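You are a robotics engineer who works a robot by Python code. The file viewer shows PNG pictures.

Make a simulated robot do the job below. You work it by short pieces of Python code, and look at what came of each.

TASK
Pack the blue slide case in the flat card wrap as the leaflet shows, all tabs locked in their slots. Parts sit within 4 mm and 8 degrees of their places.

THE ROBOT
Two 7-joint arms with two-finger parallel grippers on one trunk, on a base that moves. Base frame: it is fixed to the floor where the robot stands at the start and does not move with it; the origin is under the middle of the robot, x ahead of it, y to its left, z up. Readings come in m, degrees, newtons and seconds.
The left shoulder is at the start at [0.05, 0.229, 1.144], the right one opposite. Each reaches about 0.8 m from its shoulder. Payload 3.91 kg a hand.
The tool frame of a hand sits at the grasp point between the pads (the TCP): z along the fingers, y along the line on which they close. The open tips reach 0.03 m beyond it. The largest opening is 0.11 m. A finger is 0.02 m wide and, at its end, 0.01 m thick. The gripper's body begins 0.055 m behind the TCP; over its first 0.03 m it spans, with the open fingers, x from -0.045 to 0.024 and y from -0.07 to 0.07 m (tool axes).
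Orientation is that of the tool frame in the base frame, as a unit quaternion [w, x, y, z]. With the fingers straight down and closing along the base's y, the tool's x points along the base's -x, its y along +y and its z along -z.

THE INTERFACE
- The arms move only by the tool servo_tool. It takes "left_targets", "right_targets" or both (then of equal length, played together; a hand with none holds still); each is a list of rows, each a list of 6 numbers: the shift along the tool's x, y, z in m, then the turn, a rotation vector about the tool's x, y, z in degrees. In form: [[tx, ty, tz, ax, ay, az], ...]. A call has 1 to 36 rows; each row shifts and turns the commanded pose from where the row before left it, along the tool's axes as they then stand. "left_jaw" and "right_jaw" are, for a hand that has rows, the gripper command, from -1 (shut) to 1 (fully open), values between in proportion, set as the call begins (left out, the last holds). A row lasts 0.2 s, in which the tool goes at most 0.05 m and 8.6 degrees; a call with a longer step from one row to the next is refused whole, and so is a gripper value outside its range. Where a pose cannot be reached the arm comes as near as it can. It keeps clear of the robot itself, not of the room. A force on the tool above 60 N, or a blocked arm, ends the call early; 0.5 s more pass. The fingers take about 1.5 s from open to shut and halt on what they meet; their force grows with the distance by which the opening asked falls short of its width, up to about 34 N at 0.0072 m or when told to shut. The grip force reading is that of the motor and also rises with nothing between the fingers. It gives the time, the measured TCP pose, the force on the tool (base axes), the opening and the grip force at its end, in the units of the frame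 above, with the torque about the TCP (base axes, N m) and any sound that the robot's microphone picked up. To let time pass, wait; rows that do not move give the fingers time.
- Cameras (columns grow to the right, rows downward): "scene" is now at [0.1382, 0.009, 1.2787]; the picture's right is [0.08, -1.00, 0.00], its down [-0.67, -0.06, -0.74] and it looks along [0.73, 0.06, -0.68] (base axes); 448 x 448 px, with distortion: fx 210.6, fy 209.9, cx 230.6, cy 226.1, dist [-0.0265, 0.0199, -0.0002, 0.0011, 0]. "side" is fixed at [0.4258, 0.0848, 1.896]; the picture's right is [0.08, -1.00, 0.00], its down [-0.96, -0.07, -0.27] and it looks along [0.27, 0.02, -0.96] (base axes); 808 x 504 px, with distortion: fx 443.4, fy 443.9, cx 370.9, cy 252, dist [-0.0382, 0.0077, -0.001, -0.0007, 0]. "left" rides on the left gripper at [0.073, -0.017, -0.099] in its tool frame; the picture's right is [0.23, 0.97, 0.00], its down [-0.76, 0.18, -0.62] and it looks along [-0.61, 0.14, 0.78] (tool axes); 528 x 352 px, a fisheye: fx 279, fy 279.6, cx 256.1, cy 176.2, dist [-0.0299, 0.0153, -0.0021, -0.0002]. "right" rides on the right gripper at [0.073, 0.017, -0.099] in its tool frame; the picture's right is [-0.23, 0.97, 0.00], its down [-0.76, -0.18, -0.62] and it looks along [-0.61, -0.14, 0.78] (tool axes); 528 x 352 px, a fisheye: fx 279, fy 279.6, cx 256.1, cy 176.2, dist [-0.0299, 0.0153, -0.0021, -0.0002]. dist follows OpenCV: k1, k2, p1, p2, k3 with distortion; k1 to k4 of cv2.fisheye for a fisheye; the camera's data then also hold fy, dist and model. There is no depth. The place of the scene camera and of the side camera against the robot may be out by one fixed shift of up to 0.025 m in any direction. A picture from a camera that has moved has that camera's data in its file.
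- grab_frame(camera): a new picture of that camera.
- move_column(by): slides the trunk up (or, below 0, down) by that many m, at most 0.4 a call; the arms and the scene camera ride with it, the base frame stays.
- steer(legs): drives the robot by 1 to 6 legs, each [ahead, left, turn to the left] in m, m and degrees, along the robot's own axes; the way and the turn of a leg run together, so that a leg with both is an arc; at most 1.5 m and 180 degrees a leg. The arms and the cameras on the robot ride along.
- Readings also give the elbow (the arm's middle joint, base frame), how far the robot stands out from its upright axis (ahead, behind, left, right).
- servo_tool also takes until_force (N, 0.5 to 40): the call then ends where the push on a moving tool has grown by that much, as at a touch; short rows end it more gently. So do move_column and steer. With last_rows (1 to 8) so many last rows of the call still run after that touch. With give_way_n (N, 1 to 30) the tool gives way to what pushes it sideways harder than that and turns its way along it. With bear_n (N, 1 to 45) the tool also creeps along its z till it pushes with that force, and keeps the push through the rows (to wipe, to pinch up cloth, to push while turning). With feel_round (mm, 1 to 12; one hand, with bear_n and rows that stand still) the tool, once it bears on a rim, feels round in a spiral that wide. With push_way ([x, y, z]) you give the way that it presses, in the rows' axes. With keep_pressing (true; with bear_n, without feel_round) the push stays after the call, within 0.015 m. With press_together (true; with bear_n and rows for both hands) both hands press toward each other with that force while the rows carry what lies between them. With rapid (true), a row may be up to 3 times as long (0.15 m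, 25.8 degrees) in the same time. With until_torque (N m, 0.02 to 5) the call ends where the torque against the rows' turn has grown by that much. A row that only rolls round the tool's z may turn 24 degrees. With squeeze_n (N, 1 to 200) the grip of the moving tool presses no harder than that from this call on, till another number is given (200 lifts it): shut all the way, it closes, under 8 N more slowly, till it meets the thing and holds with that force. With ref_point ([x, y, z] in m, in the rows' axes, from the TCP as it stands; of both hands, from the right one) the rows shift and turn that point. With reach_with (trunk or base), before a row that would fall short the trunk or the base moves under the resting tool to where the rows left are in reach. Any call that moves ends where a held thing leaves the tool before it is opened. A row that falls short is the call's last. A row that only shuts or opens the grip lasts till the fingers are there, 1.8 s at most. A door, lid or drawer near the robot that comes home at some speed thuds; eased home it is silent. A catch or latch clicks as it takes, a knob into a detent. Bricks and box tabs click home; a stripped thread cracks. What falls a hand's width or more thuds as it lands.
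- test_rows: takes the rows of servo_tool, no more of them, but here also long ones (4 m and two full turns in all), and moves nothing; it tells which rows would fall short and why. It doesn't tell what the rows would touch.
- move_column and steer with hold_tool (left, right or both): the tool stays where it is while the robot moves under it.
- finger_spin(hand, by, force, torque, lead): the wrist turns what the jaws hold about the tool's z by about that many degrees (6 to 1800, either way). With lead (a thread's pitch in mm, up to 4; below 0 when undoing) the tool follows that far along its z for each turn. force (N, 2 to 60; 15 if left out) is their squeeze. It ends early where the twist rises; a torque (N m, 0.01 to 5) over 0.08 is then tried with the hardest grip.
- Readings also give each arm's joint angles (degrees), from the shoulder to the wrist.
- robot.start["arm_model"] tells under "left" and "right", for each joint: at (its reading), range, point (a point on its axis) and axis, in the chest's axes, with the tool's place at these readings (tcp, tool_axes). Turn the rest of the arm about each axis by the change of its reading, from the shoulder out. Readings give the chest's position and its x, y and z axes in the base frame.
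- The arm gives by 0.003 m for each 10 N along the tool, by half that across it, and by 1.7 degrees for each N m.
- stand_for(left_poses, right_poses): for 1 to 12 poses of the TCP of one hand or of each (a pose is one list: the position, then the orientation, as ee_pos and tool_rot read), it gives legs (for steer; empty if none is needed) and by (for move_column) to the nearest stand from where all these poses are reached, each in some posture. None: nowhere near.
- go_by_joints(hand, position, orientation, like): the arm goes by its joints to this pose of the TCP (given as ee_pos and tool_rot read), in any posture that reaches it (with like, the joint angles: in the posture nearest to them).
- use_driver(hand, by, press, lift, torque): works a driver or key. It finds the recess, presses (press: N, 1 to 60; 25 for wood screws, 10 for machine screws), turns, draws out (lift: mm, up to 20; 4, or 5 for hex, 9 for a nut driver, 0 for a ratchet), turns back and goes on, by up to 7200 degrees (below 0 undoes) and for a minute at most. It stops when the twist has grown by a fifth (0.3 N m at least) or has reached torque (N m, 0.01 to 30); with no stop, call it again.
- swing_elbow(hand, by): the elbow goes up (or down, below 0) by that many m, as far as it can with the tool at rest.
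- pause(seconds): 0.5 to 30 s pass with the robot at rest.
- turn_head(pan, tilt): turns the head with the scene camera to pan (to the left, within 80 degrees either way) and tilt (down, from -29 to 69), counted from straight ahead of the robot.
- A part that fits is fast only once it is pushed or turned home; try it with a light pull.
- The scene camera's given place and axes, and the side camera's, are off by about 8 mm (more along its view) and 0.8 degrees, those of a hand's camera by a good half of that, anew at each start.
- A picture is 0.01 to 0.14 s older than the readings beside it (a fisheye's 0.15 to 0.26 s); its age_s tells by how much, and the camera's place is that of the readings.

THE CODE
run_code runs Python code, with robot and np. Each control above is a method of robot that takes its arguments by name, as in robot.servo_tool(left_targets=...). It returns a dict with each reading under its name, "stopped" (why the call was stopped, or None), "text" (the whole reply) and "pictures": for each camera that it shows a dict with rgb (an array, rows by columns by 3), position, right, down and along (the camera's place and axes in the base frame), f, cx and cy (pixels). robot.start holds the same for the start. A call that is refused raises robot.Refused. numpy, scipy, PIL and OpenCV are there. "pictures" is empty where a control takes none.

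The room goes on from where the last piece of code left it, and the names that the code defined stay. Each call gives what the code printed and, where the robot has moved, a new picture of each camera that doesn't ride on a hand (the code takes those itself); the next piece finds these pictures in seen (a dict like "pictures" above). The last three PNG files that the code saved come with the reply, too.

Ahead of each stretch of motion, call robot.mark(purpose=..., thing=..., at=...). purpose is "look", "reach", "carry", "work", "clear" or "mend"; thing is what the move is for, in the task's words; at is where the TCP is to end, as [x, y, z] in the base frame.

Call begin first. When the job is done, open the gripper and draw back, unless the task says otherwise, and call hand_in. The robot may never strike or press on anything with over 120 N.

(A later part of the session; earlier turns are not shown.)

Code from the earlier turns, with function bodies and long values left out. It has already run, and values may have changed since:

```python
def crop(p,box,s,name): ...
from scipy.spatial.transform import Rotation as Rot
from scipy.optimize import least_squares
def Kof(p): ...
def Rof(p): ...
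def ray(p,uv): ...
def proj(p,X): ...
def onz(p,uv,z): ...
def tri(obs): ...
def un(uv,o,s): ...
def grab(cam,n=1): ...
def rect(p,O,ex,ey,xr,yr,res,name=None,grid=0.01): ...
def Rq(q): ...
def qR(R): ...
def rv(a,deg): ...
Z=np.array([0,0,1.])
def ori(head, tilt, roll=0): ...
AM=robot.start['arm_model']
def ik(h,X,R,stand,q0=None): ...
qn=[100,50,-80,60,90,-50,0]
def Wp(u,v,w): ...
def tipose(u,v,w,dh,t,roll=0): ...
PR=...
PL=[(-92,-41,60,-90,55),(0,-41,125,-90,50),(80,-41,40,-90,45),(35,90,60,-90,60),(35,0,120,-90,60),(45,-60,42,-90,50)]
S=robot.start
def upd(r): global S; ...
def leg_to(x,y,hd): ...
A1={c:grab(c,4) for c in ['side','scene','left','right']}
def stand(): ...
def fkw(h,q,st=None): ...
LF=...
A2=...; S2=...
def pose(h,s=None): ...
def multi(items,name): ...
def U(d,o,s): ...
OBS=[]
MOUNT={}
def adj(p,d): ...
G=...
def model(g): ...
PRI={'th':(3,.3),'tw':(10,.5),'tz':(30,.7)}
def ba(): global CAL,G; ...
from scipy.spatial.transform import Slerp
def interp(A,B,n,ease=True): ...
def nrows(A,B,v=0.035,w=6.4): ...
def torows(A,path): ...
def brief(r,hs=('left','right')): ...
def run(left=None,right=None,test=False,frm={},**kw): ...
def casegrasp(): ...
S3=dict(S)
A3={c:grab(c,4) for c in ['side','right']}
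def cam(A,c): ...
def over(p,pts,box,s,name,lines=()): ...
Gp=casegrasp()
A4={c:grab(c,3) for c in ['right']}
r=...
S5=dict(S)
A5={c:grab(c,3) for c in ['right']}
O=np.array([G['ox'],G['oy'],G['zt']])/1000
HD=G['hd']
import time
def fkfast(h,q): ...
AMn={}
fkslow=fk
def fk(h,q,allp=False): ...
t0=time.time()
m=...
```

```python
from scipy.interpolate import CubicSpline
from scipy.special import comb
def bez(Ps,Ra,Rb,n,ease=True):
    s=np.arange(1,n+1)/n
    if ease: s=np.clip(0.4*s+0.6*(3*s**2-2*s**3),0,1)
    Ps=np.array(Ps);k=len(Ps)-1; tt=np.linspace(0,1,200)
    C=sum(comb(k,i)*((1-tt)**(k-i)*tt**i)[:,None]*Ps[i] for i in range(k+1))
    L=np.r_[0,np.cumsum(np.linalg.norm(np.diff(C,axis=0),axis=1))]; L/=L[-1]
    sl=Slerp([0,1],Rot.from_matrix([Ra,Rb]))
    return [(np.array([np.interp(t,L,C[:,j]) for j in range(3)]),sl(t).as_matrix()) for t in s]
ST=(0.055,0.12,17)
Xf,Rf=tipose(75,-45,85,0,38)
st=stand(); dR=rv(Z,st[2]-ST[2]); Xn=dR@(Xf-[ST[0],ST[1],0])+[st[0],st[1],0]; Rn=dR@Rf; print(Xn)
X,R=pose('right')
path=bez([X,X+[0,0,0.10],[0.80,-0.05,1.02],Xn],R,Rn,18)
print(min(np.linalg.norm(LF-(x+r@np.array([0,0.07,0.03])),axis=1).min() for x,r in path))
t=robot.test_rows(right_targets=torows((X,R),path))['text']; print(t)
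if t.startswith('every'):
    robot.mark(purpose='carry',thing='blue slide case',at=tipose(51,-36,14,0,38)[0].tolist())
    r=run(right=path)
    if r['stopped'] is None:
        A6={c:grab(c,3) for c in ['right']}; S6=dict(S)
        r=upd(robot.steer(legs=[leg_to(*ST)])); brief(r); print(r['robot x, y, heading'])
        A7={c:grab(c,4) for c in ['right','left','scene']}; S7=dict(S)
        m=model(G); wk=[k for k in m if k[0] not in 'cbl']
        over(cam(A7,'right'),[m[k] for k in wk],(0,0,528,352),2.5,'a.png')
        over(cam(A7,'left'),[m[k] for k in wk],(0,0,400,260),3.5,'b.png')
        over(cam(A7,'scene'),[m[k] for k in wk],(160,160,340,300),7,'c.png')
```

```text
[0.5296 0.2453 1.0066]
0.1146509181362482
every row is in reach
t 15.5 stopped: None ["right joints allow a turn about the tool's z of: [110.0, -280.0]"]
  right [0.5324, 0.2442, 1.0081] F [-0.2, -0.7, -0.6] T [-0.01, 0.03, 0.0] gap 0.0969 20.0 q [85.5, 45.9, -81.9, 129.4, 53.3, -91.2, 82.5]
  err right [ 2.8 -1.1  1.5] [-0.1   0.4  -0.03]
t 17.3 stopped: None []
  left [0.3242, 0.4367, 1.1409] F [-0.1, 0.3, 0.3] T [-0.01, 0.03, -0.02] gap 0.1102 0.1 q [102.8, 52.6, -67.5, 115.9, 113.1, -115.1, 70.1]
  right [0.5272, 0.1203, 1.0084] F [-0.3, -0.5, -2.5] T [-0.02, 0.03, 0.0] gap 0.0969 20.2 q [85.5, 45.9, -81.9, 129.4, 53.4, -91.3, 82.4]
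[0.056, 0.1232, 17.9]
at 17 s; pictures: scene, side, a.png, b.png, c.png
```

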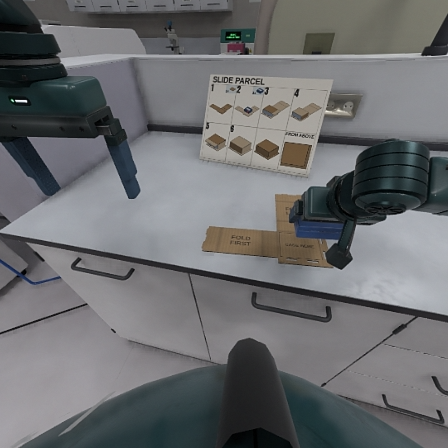

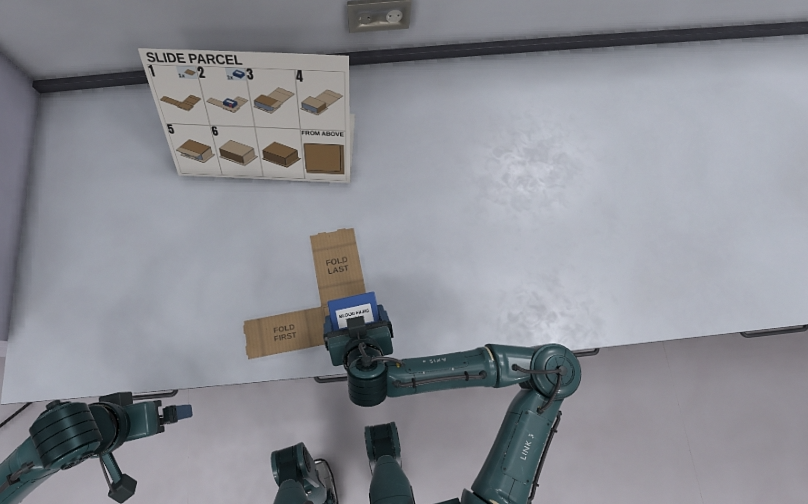

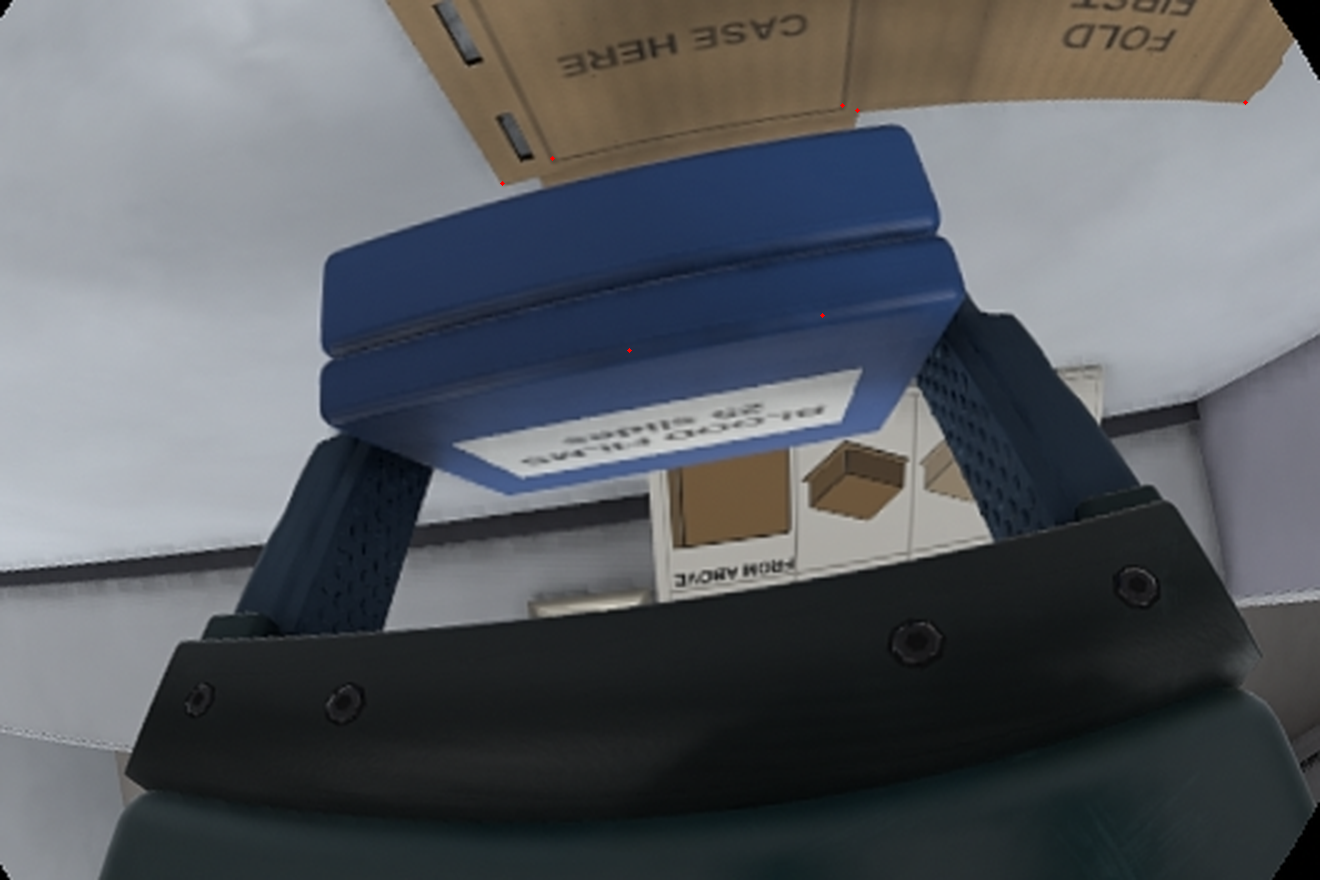

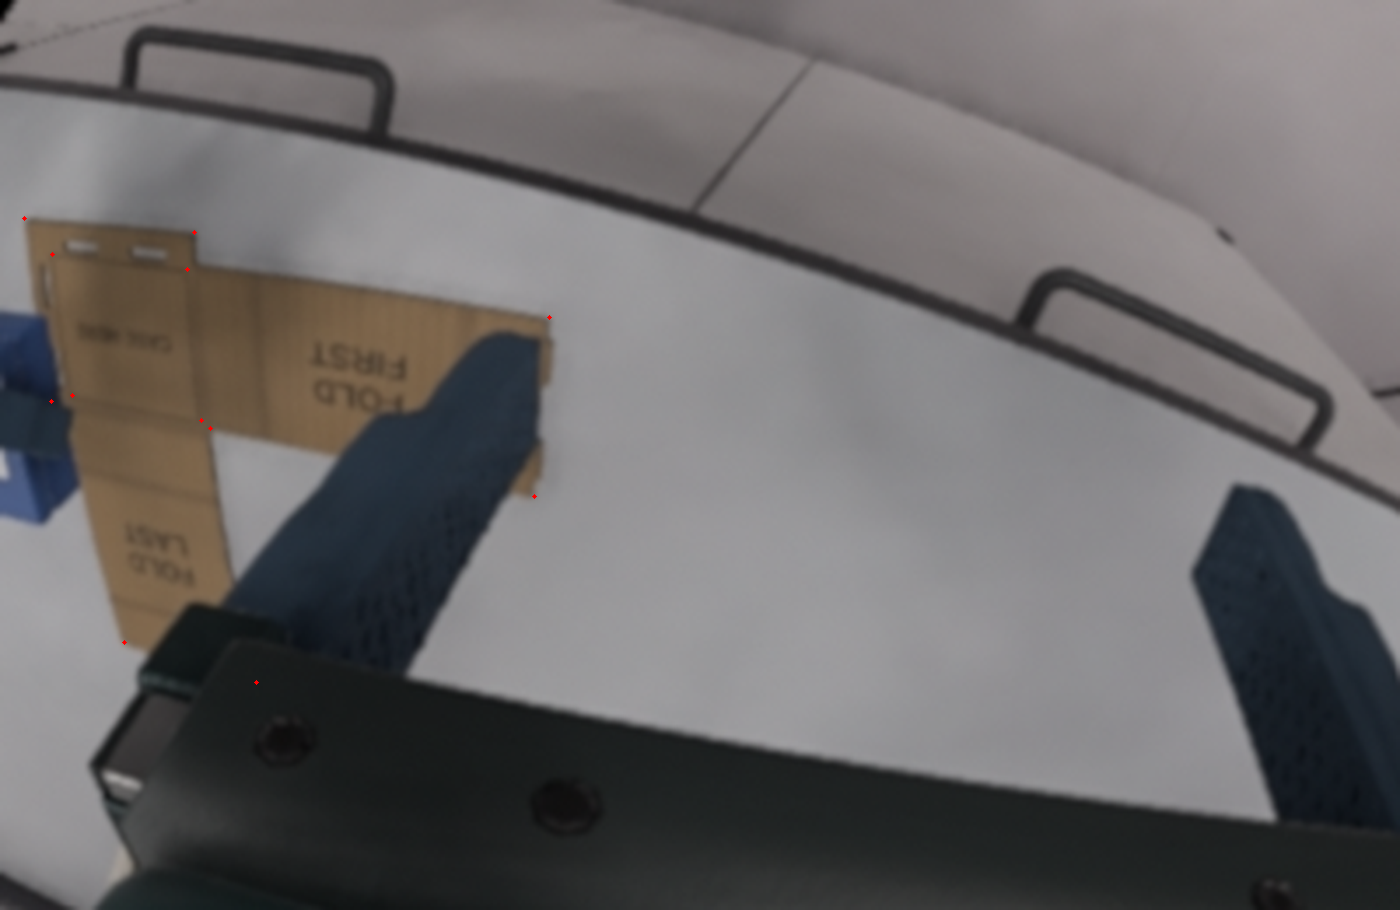

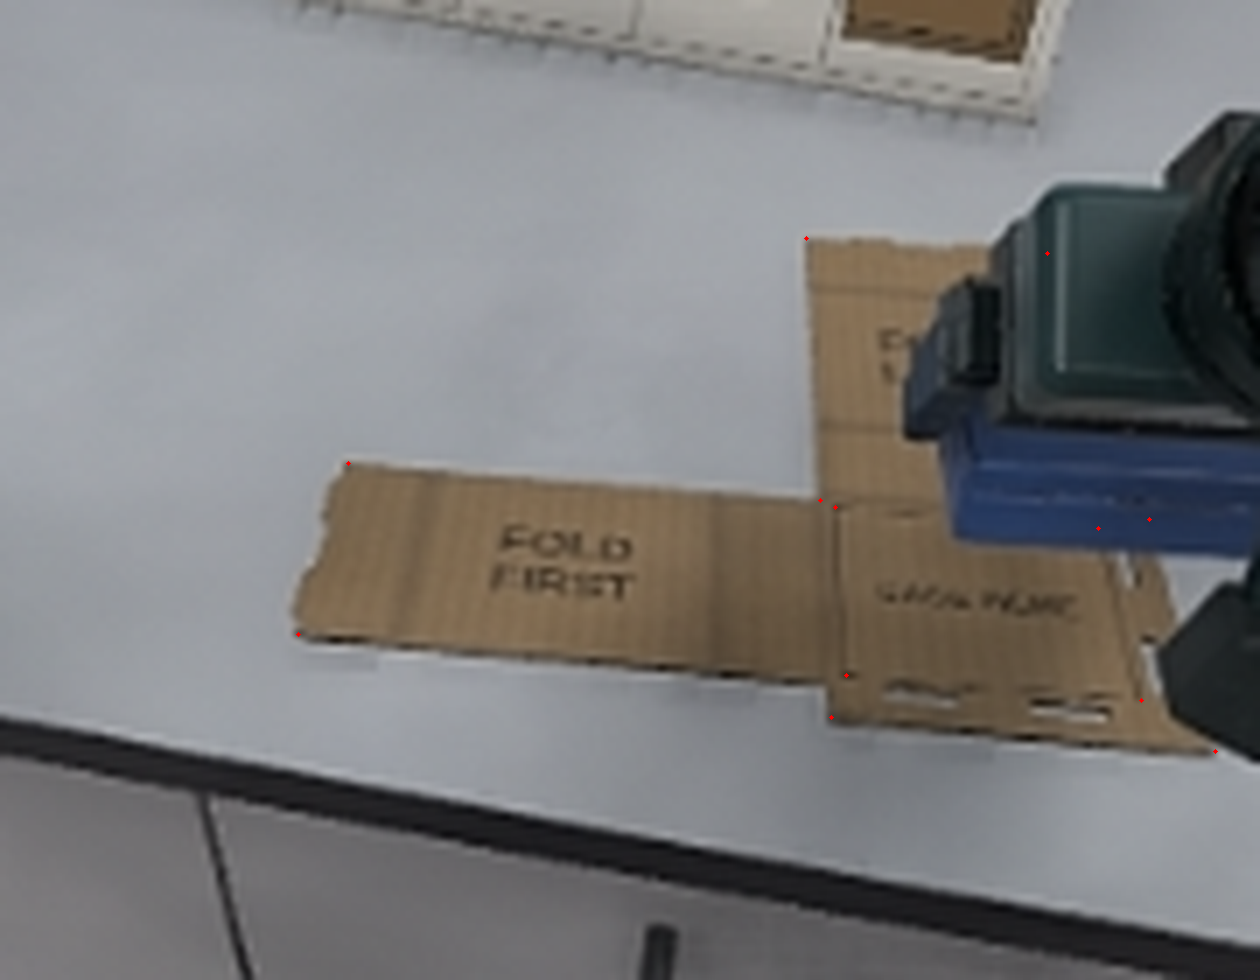

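```python
def casepts(g=None):
    g=g or G; m={}
    for k,(a,b) in dict(FL=(-.5,.5),FR=(.5,.5),NL=(-.5,-.5),NR=(.5,-.5)).items():
        m['c'+k]=np.array([b*g['cw'],-a*g['cl'],g['cz']])/1000; m['b'+k]=np.array([b*(g['cw']-1),-a*(g['cl']-1),0])/1000; m['l'+k]=np.array([b*g['lw'],-a*g['ll'],g['cz']])/1000
    return m
oc=U(dict(bNR=(324,254),bNL=(906,118),cNR=(317,430),cNL=(974,297),cFL=(880,429),cFR=(506,495),lNR=(453,443),lNL=(863,368),lFL=(842,421),lFR=(522,478)),(0,0),2.5)
cp=casepts(); pc=adj(MOUNT['right'],CAL['right'])
R0=ori(0,38).T
f=lambda x:(proj(pc,[x[:3]/1000+R0@Rot.from_rotvec(np.radians(x[3:])).as_matrix()@cp[k] for k in oc])-np.array(list(oc.values()))).ravel()
s=least_squares(f,[0,0,35,0,0,0]); print(s.x,s.fun.round(1)); print('case bottom centre from TCP (v,-u,w)',R0.T@s.x[:3])
tc=s.x[:3]/1000; tc[1]=0
print('by grasp reading',rv(Z,-G['ch'])@(np.array([G['cx'],G['cy'],G['zt']])-1000*pose('right',S5)[0]))
EU=rv(Z,HD)@np.array([0,-1.,0]); EV=rv(Z,HD)@np.array([1.,0,0])
def toW(X): d=(np.array(X)-O)*1000; return np.array([d@EU,d@EV,d[2]])
rect(cam(A7,'right'),O+[0,0,.003],EU,EV,(-0.19,0.13),(-0.11,0.03),0.00025,'a.png')
rect(cam(A6,'right'),O+[0,0,.003],EU,EV,(-0.19,0.13),(-0.11,0.03),0.00025,'b.png')
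rect(cam(A1,'right'),O+[0,0,.003],EU,EV,(-0.19,0.13),(-0.11,0.18),0.00025,'c.png')
```

```text
[ 9.6965 -0.3364 35.3194 -0.3907  0.4689 -0.043 ] [ 0.2  0.4 -0.6  1.4  0.1 -0.3 -0.1  0.8  1.1  0.3 -0.5  1.  -1.1  0.1  1.1 -1.4  0.3 -1.3 -0.3 -0.8]
case bottom centre from TCP (v,-u,w) [ 14.1038  -0.3364 -33.8018]
by grasp reading [ 14.0723  -3.3867 -34.0854]
at 17 s; pictures: a.png, b.png, c.png
```

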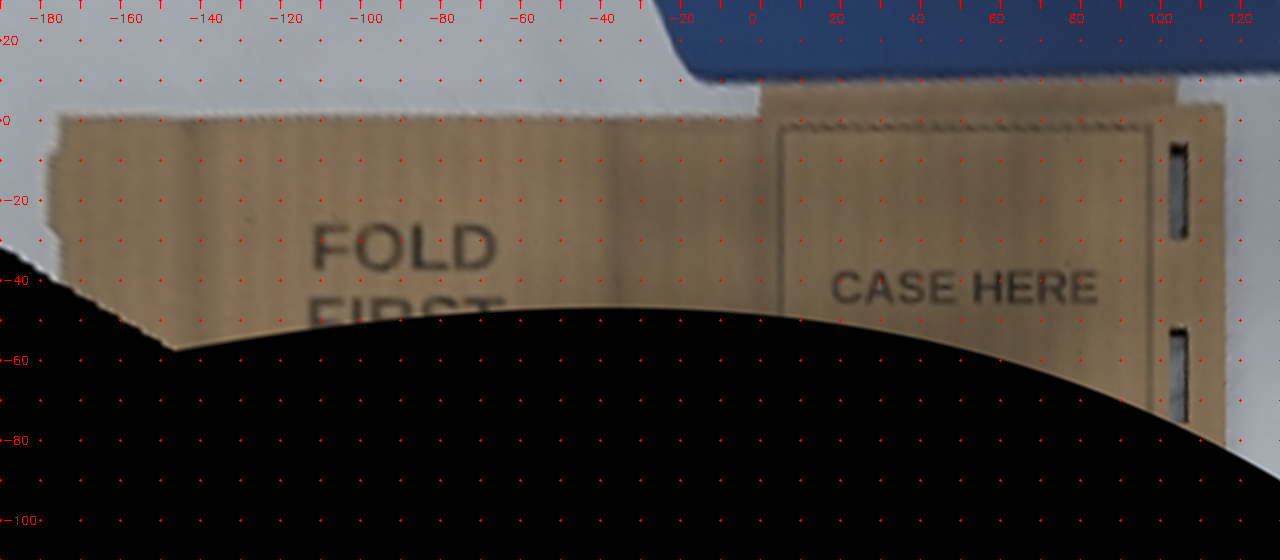

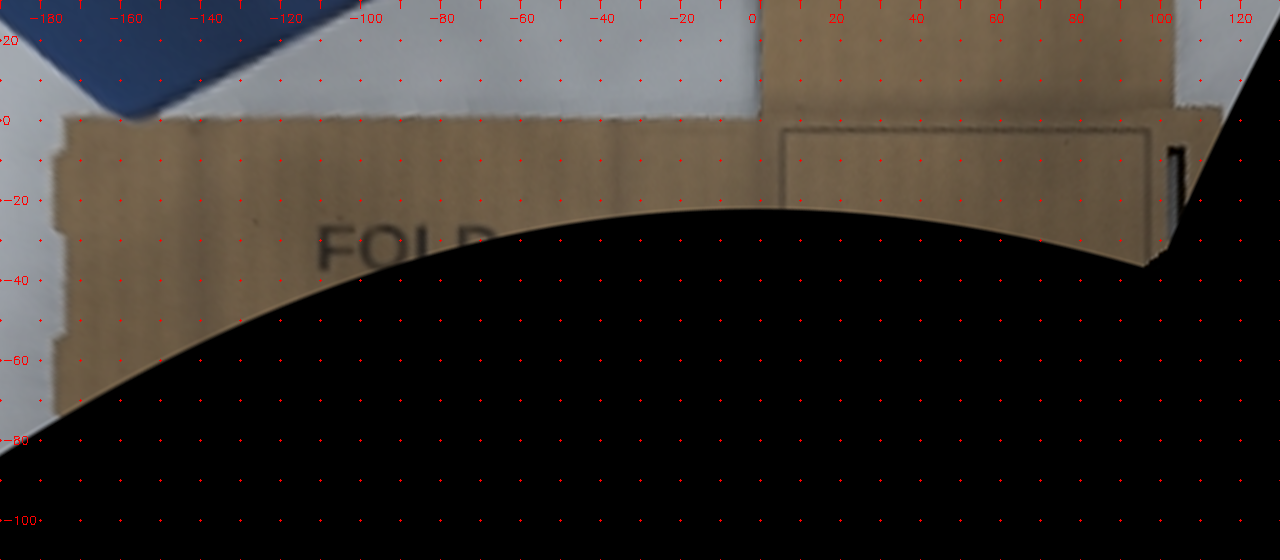

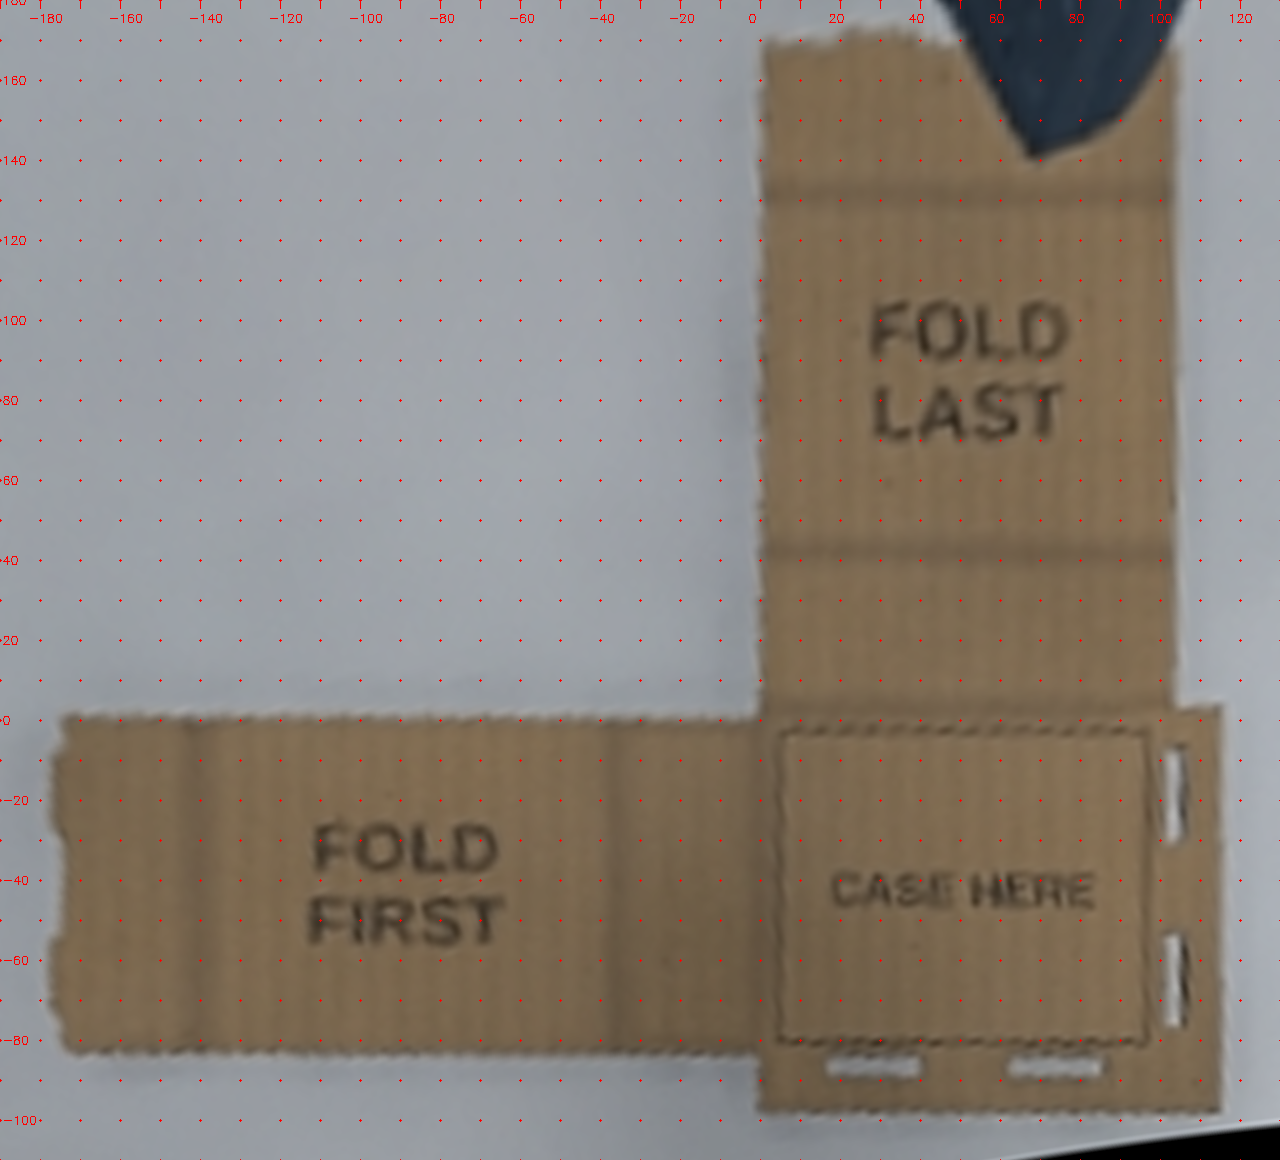

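```python
def caseat(u,v,w,dh=0):
    R=ori(HD+dh,38.2); return Wp(u,v,w)-R@tc,R
B=caseat(51.3,-41.2,8)
X,R=pose('right')
r=run(right=bez([X,B[0]+[0,0,0.04],B[0]],R,B[1],5))
S8=dict(S); A8={c:grab(c,4) for c in ['right','left']}
def box2(u0,u1,v0,v1,w): 
    c=[Wp(u0,v0,w),Wp(u1,v0,w),Wp(u1,v1,w),Wp(u0,v1,w)]; return [(c[i],c[(i+1)%4]) for i in range(4)]
def baselines(): return box2(-.3,115.7,-98,3.3,3)+box2(16.5,40.5,-84,-89,3)+box2(62,86,-84,-89,3)+box2(102,107,-6,-30,3)+box2(102,107,-53,-77,3)
over(cam(A8,'right'),[],(80,0,460,200),3.5,'a.png',baselines())
rect(cam(A8,'right'),O+[0,0,.003],EU,EV,(-0.06,0.13),(-0.11,0.03),0.00015,'b.png')
X,R=pose('right'); print('case by reading',toW(X+R@tc))
def toolfrom(p,h):
    R=Rof(p)@Rof(MOUNT[h]).T; return p['position']-R@MOUNT[h]['position'],R
X,R=toolfrom(A8['right'],'right'); print('case by picture pose',toW(X+R@tc),np.degrees(Rot.from_matrix(R@B[1].T).as_rotvec()))
```

```text
t 18.7 stopped: None ["right joints allow a turn about the tool's z of: [150.0, -300.0]"]
  right [0.528, 0.1388, 0.9395] F [-0.1, 0.4, -1.9] T [-0.01, 0.03, 0.0] gap 0.0969 19.7 q [77.1, 41.5, -87.9, 125.8, 40.5, -88.1, 87.2]
  err right [-0.4 -1.8 -0.2] [0.03 0.13 0.37]
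case by reading [ 52.8432 -42.1627   7.8004]
case by picture pose [ 53.6059 -41.7944   7.442 ] [ 0.0843  0.2113 -0.1924]
at 19 s; pictures: scene, side, a.png, b.png
```

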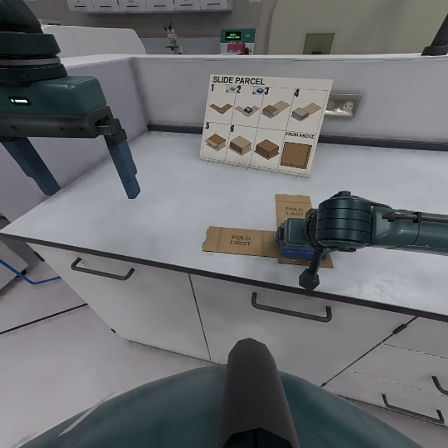

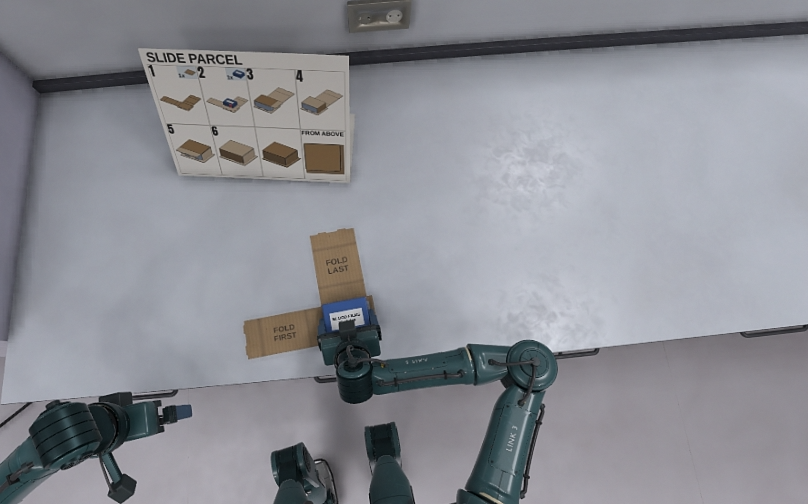

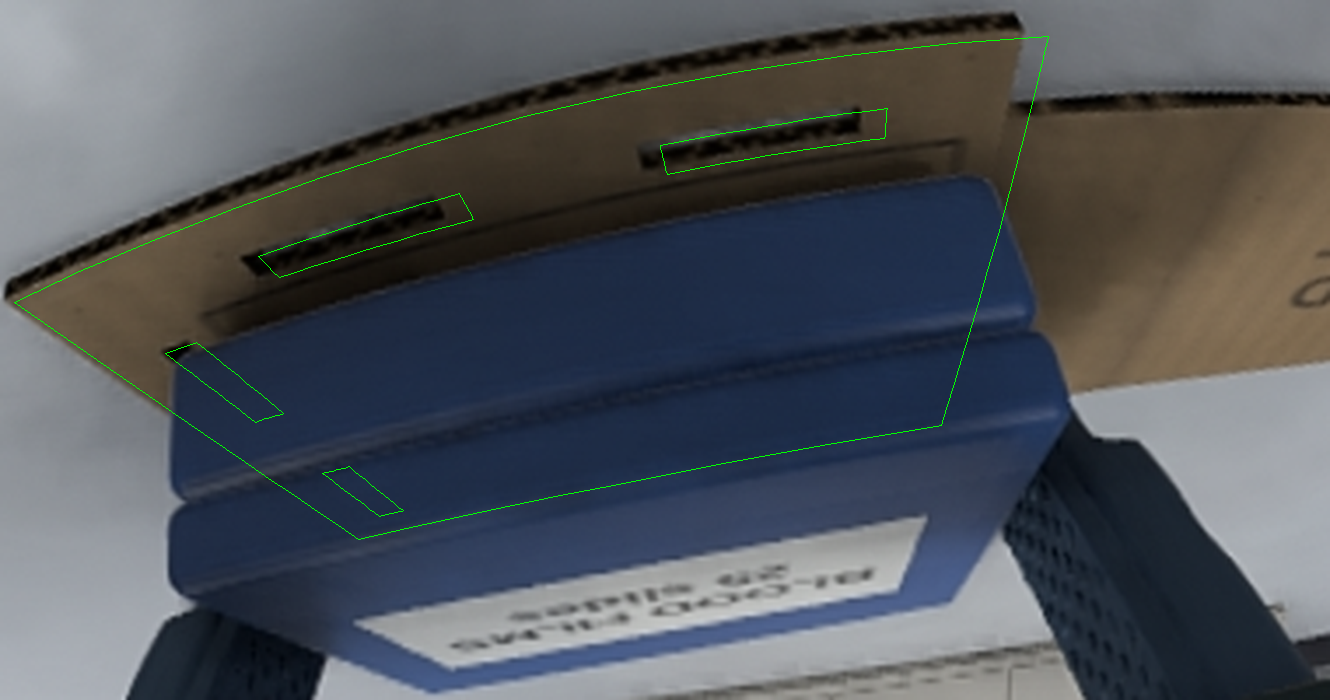

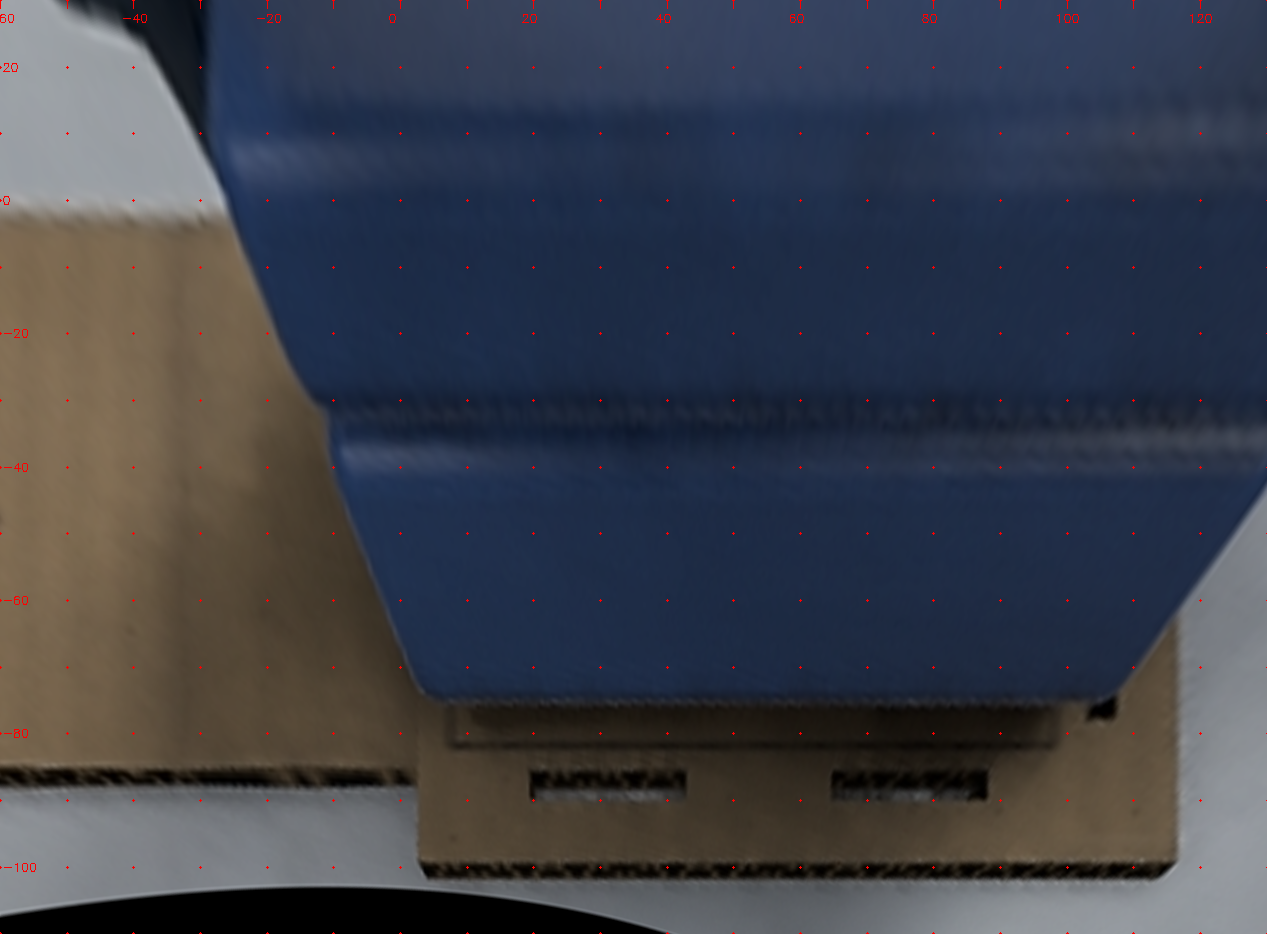

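```python
def dW(du,dv,dw): return (EU*du+EV*dv+Z*dw)/1000
X,R=pose('right')
r=run(right=[(X+dW(-0.5,0.1,-d),R) for d in (2.5,4.5,6,7,8,9)],until_force=3)
S9=dict(S); A9={c:grab(c,4) for c in ['right','left']}
over(cam(A9,'right'),[],(80,0,460,200),3.5,'a.png')
rect(cam(A9,'right'),O+[0,0,.003],EU,EV,(-0.06,0.13),(-0.11,0.03),0.00015,'b.png')
X,R=pose('right'); print('case by reading',toW(X+R@tc))
X,R=toolfrom(A9['right'],'right'); print('case by picture pose',toW(X+R@tc))
```

```text
t 20.1 stopped: stopped in row 4 (right hand): the force on the tool changed by as much as was asked; the commanded pose now lies on the row's line, as far along as the tool got ["right joints allow a turn about the tool's z of: [150.0, -300.0]", "stopped in row 4 (right hand): the force on the tool changed by as much as was asked; the commanded pose now lies on the row's line, as far along as the tool got"]
  right [0.5269, 0.1415, 0.9358] F [0.2, -1.0, 0.1] T [-0.03, 0.0, -0.01] gap 0.0969 19.9 q [76.7, 41.3, -88.1, 125.6, 39.6, -88.0, 87.4]
  err right [-1.1  2.2  5.3] [-0.01 -0.25 -0.13]
case by reading [ 49.9618 -42.3522   4.1616]
case by picture pose [ 53.0214 -41.8925   3.5609]
at 20 s; pictures: scene, side, a.png, b.png
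```

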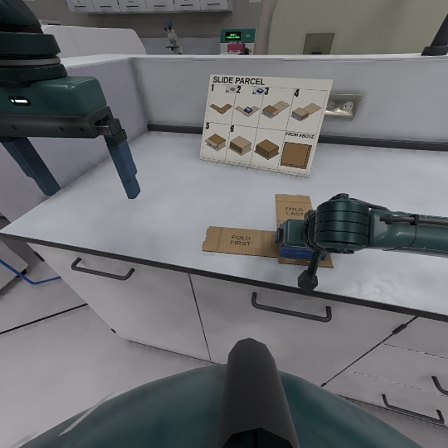

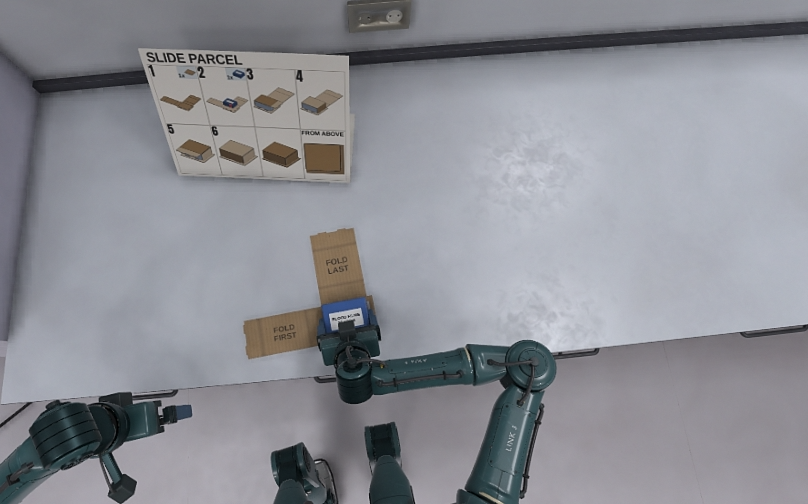

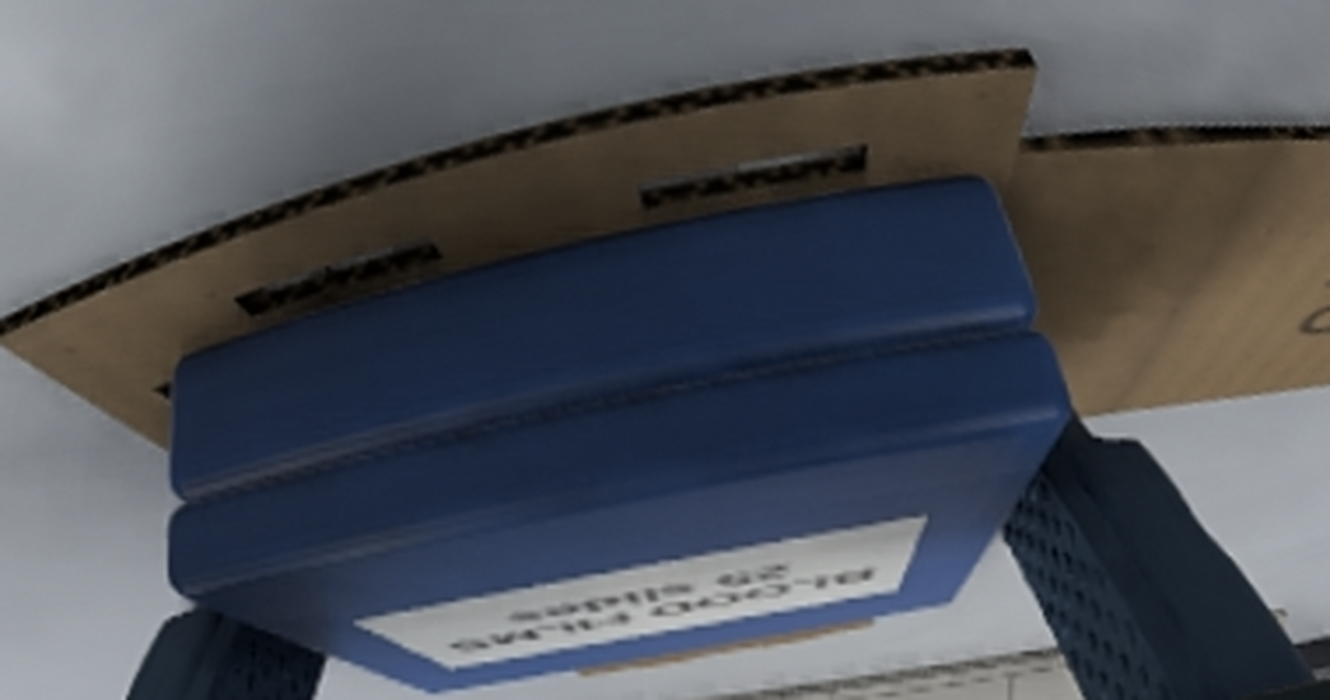

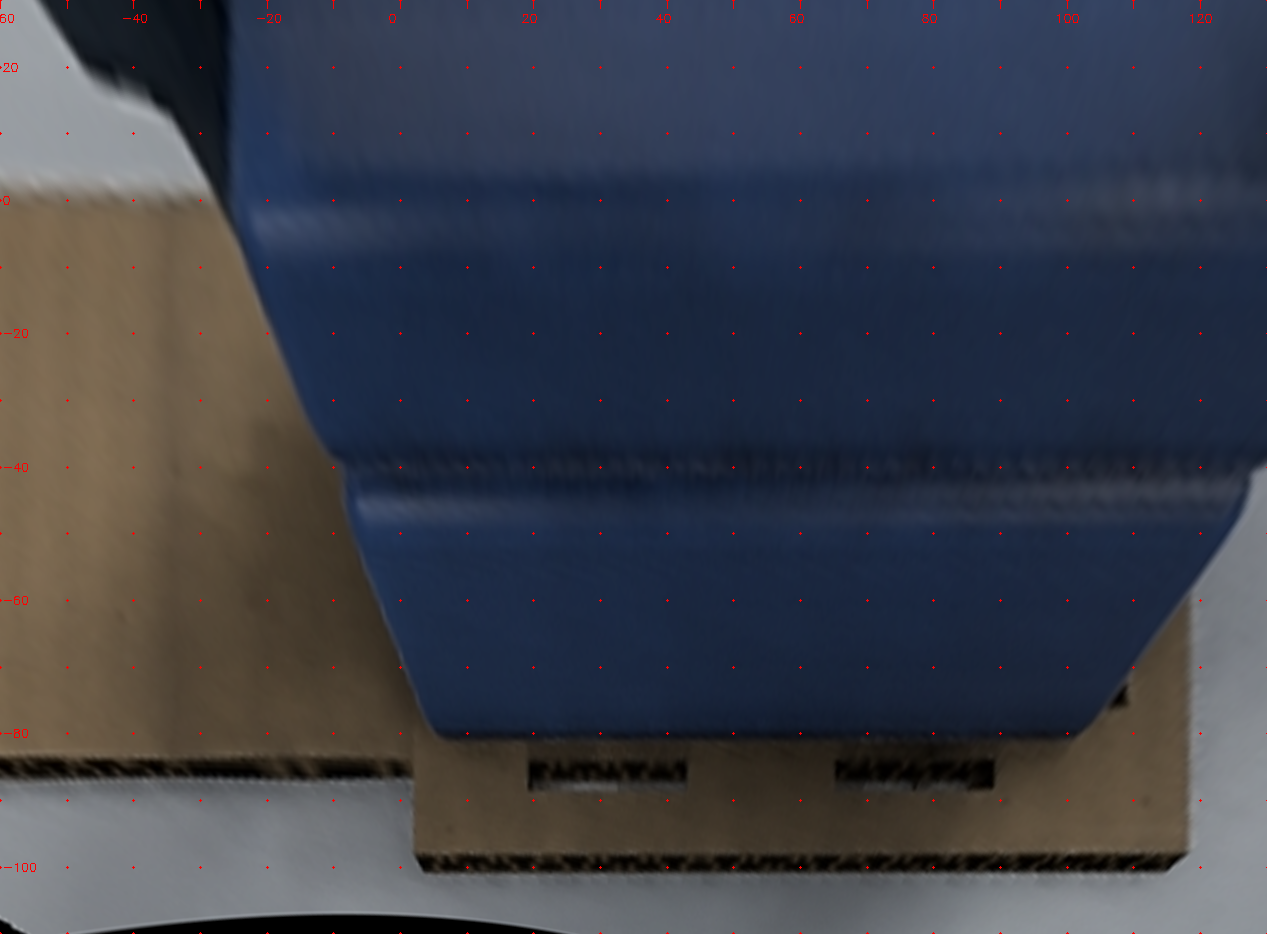

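```python
CMD={'right':caseat(51.2,-41.5,3),'left':pose('left')}
def blend(A,B,k): return (A[0]+(B[0]-A[0])*k,Slerp([0,1],Rot.from_matrix([A[1],B[1]]))(k).as_matrix())
def tipW(h,p=None):
    X,R=p or pose(h); return toW(X+0.03*R[:,2]).round(1)
def go(left=None,right=None,k=0.25,**kw):
    r=run(left=left,right=right,frm=dict(CMD),**kw)
    for h,p in (('left',left),('right',right)):
        if p is not None:
            CMD[h]=pose(h) if r['stopped'] else blend(p[-1],pose(h),k); print('  tip',h,tipW(h))
    return r
def ok(left=None,right=None):
    t=robot.test_rows(**{h+'_targets':torows(CMD[h],p) for h,p in (('left',left),('right',right)) if p is not None})['text']; print(t); return t.startswith('every')
def jaw(mm): return mm/55-1
def withrot(path,Ra,Rb,i0,i1):
    sl=Slerp([0,1],Rot.from_matrix([Ra,Rb])); out=[]
    for i,(x,_) in enumerate(path):
        s=np.clip((i+1-i0)/(i1-i0),0,1); out.append((x,sl(np.clip(0.6*s+0.4*(3*s*s-2*s**3),0,1)).as_matrix()))
    return out
X,R=CMD['right']; B=tipose(-100,-41.5,8,90,0)
up=X+dW(0,-6,42)
pr=[(X+dW(0,-2,12),R),(X+dW(0,-4,28),R),(up,R)]+bez([up,up+dW(-10,0,25),B[0]+dW(10,0,75),B[0]],R,B[1],16)
pr=withrot(pr,R,B[1],3,17)
BL=tipose(-205,-41.5,50,-90,50)
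pl=interp(CMD['left'],BL,19)
print(np.array([tipW('right',p) for p in pr]))
if ok(pl,pr):
    robot.mark(purpose='clear',thing='blue slide case',at=up.tolist())
    upd(robot.servo_tool(right_targets=[[0]*6],right_jaw=1))
    robot.mark(purpose='reach',thing='first flap of the card wrap',at=tipose(-100,-41.5,0,90,0)[0].tolist())
    r=go(pl,pr,left_jaw=jaw(36))
    A10={c:grab(c,4) for c in ['right','left','scene']}
    FL1=box2(-174,0,-83.5,0.5,3)
    over(cam(A10,'right'),[],(0,0,528,352),2.5,'a.png',baselines()+FL1)
    over(cam(A10,'left'),[],(100,0,428,250),4,'b.png',baselines()+FL1)
    over(cam(A10,'scene'),[],(180,160,360,300),7,'c.png',box2(2.8,99.8,-82,-0.6,33.6))
```

```text
[[  51.2  -39.2   25.2]
 [  51.2  -41.2   41.2]
 [  51.2  -43.2   55.2]
 [  47.   -43.6   59.4]
 [  39.5  -43.6   63.3]
 [  29.3  -43.5   66.3]
 [  17.3  -43.3   68.4]
 [   4.   -43.    69.5]
 [ -10.2  -42.7   69.4]
 [ -24.8  -42.4   68.2]
 [ -39.4  -42.1   65.6]
 [ -53.4  -41.8   61.5]
 [ -66.4  -41.5   55.9]
 [ -77.6  -41.4   48.6]
 [ -86.6  -41.3   40. ]
 [ -92.9  -41.4   30.6]
 [ -96.6  -41.7   21.6]
 [ -99.   -41.5   13.8]
 [-100.   -41.5    8. ]]
every row is in reach
t 24.9 stopped: None ["left joints allow a turn about the tool's z of: [110.0, -260.0]", "right joints allow a turn about the tool's z of: [190.0, -150.0]"]
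  left [0.4679, 0.4121, 0.9677] F [0.0, 0.2, -0.9] T [-0.05, 0.04, -0.03] gap 0.0366 0.0 q [65.4, 51.9, -65.3, 92.9, 118.3, -68.1, -62.0]
  right [0.5009, 0.29, 0.9365] F [-0.2, -0.8, -0.4] T [-0.03, -0.02, 0.01] gap 0.11 0.1 q [86.0, 8.0, -87.6, 78.8, 85.4, -91.1, -16.8]
  err left [ 1.  -1.2  0.5] [ 0.32 -0.15  0.08]
  err right [-0.3 -0.1  0.6] [0.07 0.09 0.14]
  tip left [-203.5  -41.    50.6]
  tip right [-100.   -41.8    8.6]
at 25 s; pictures: scene, side, a.png, b.png, c.png
```

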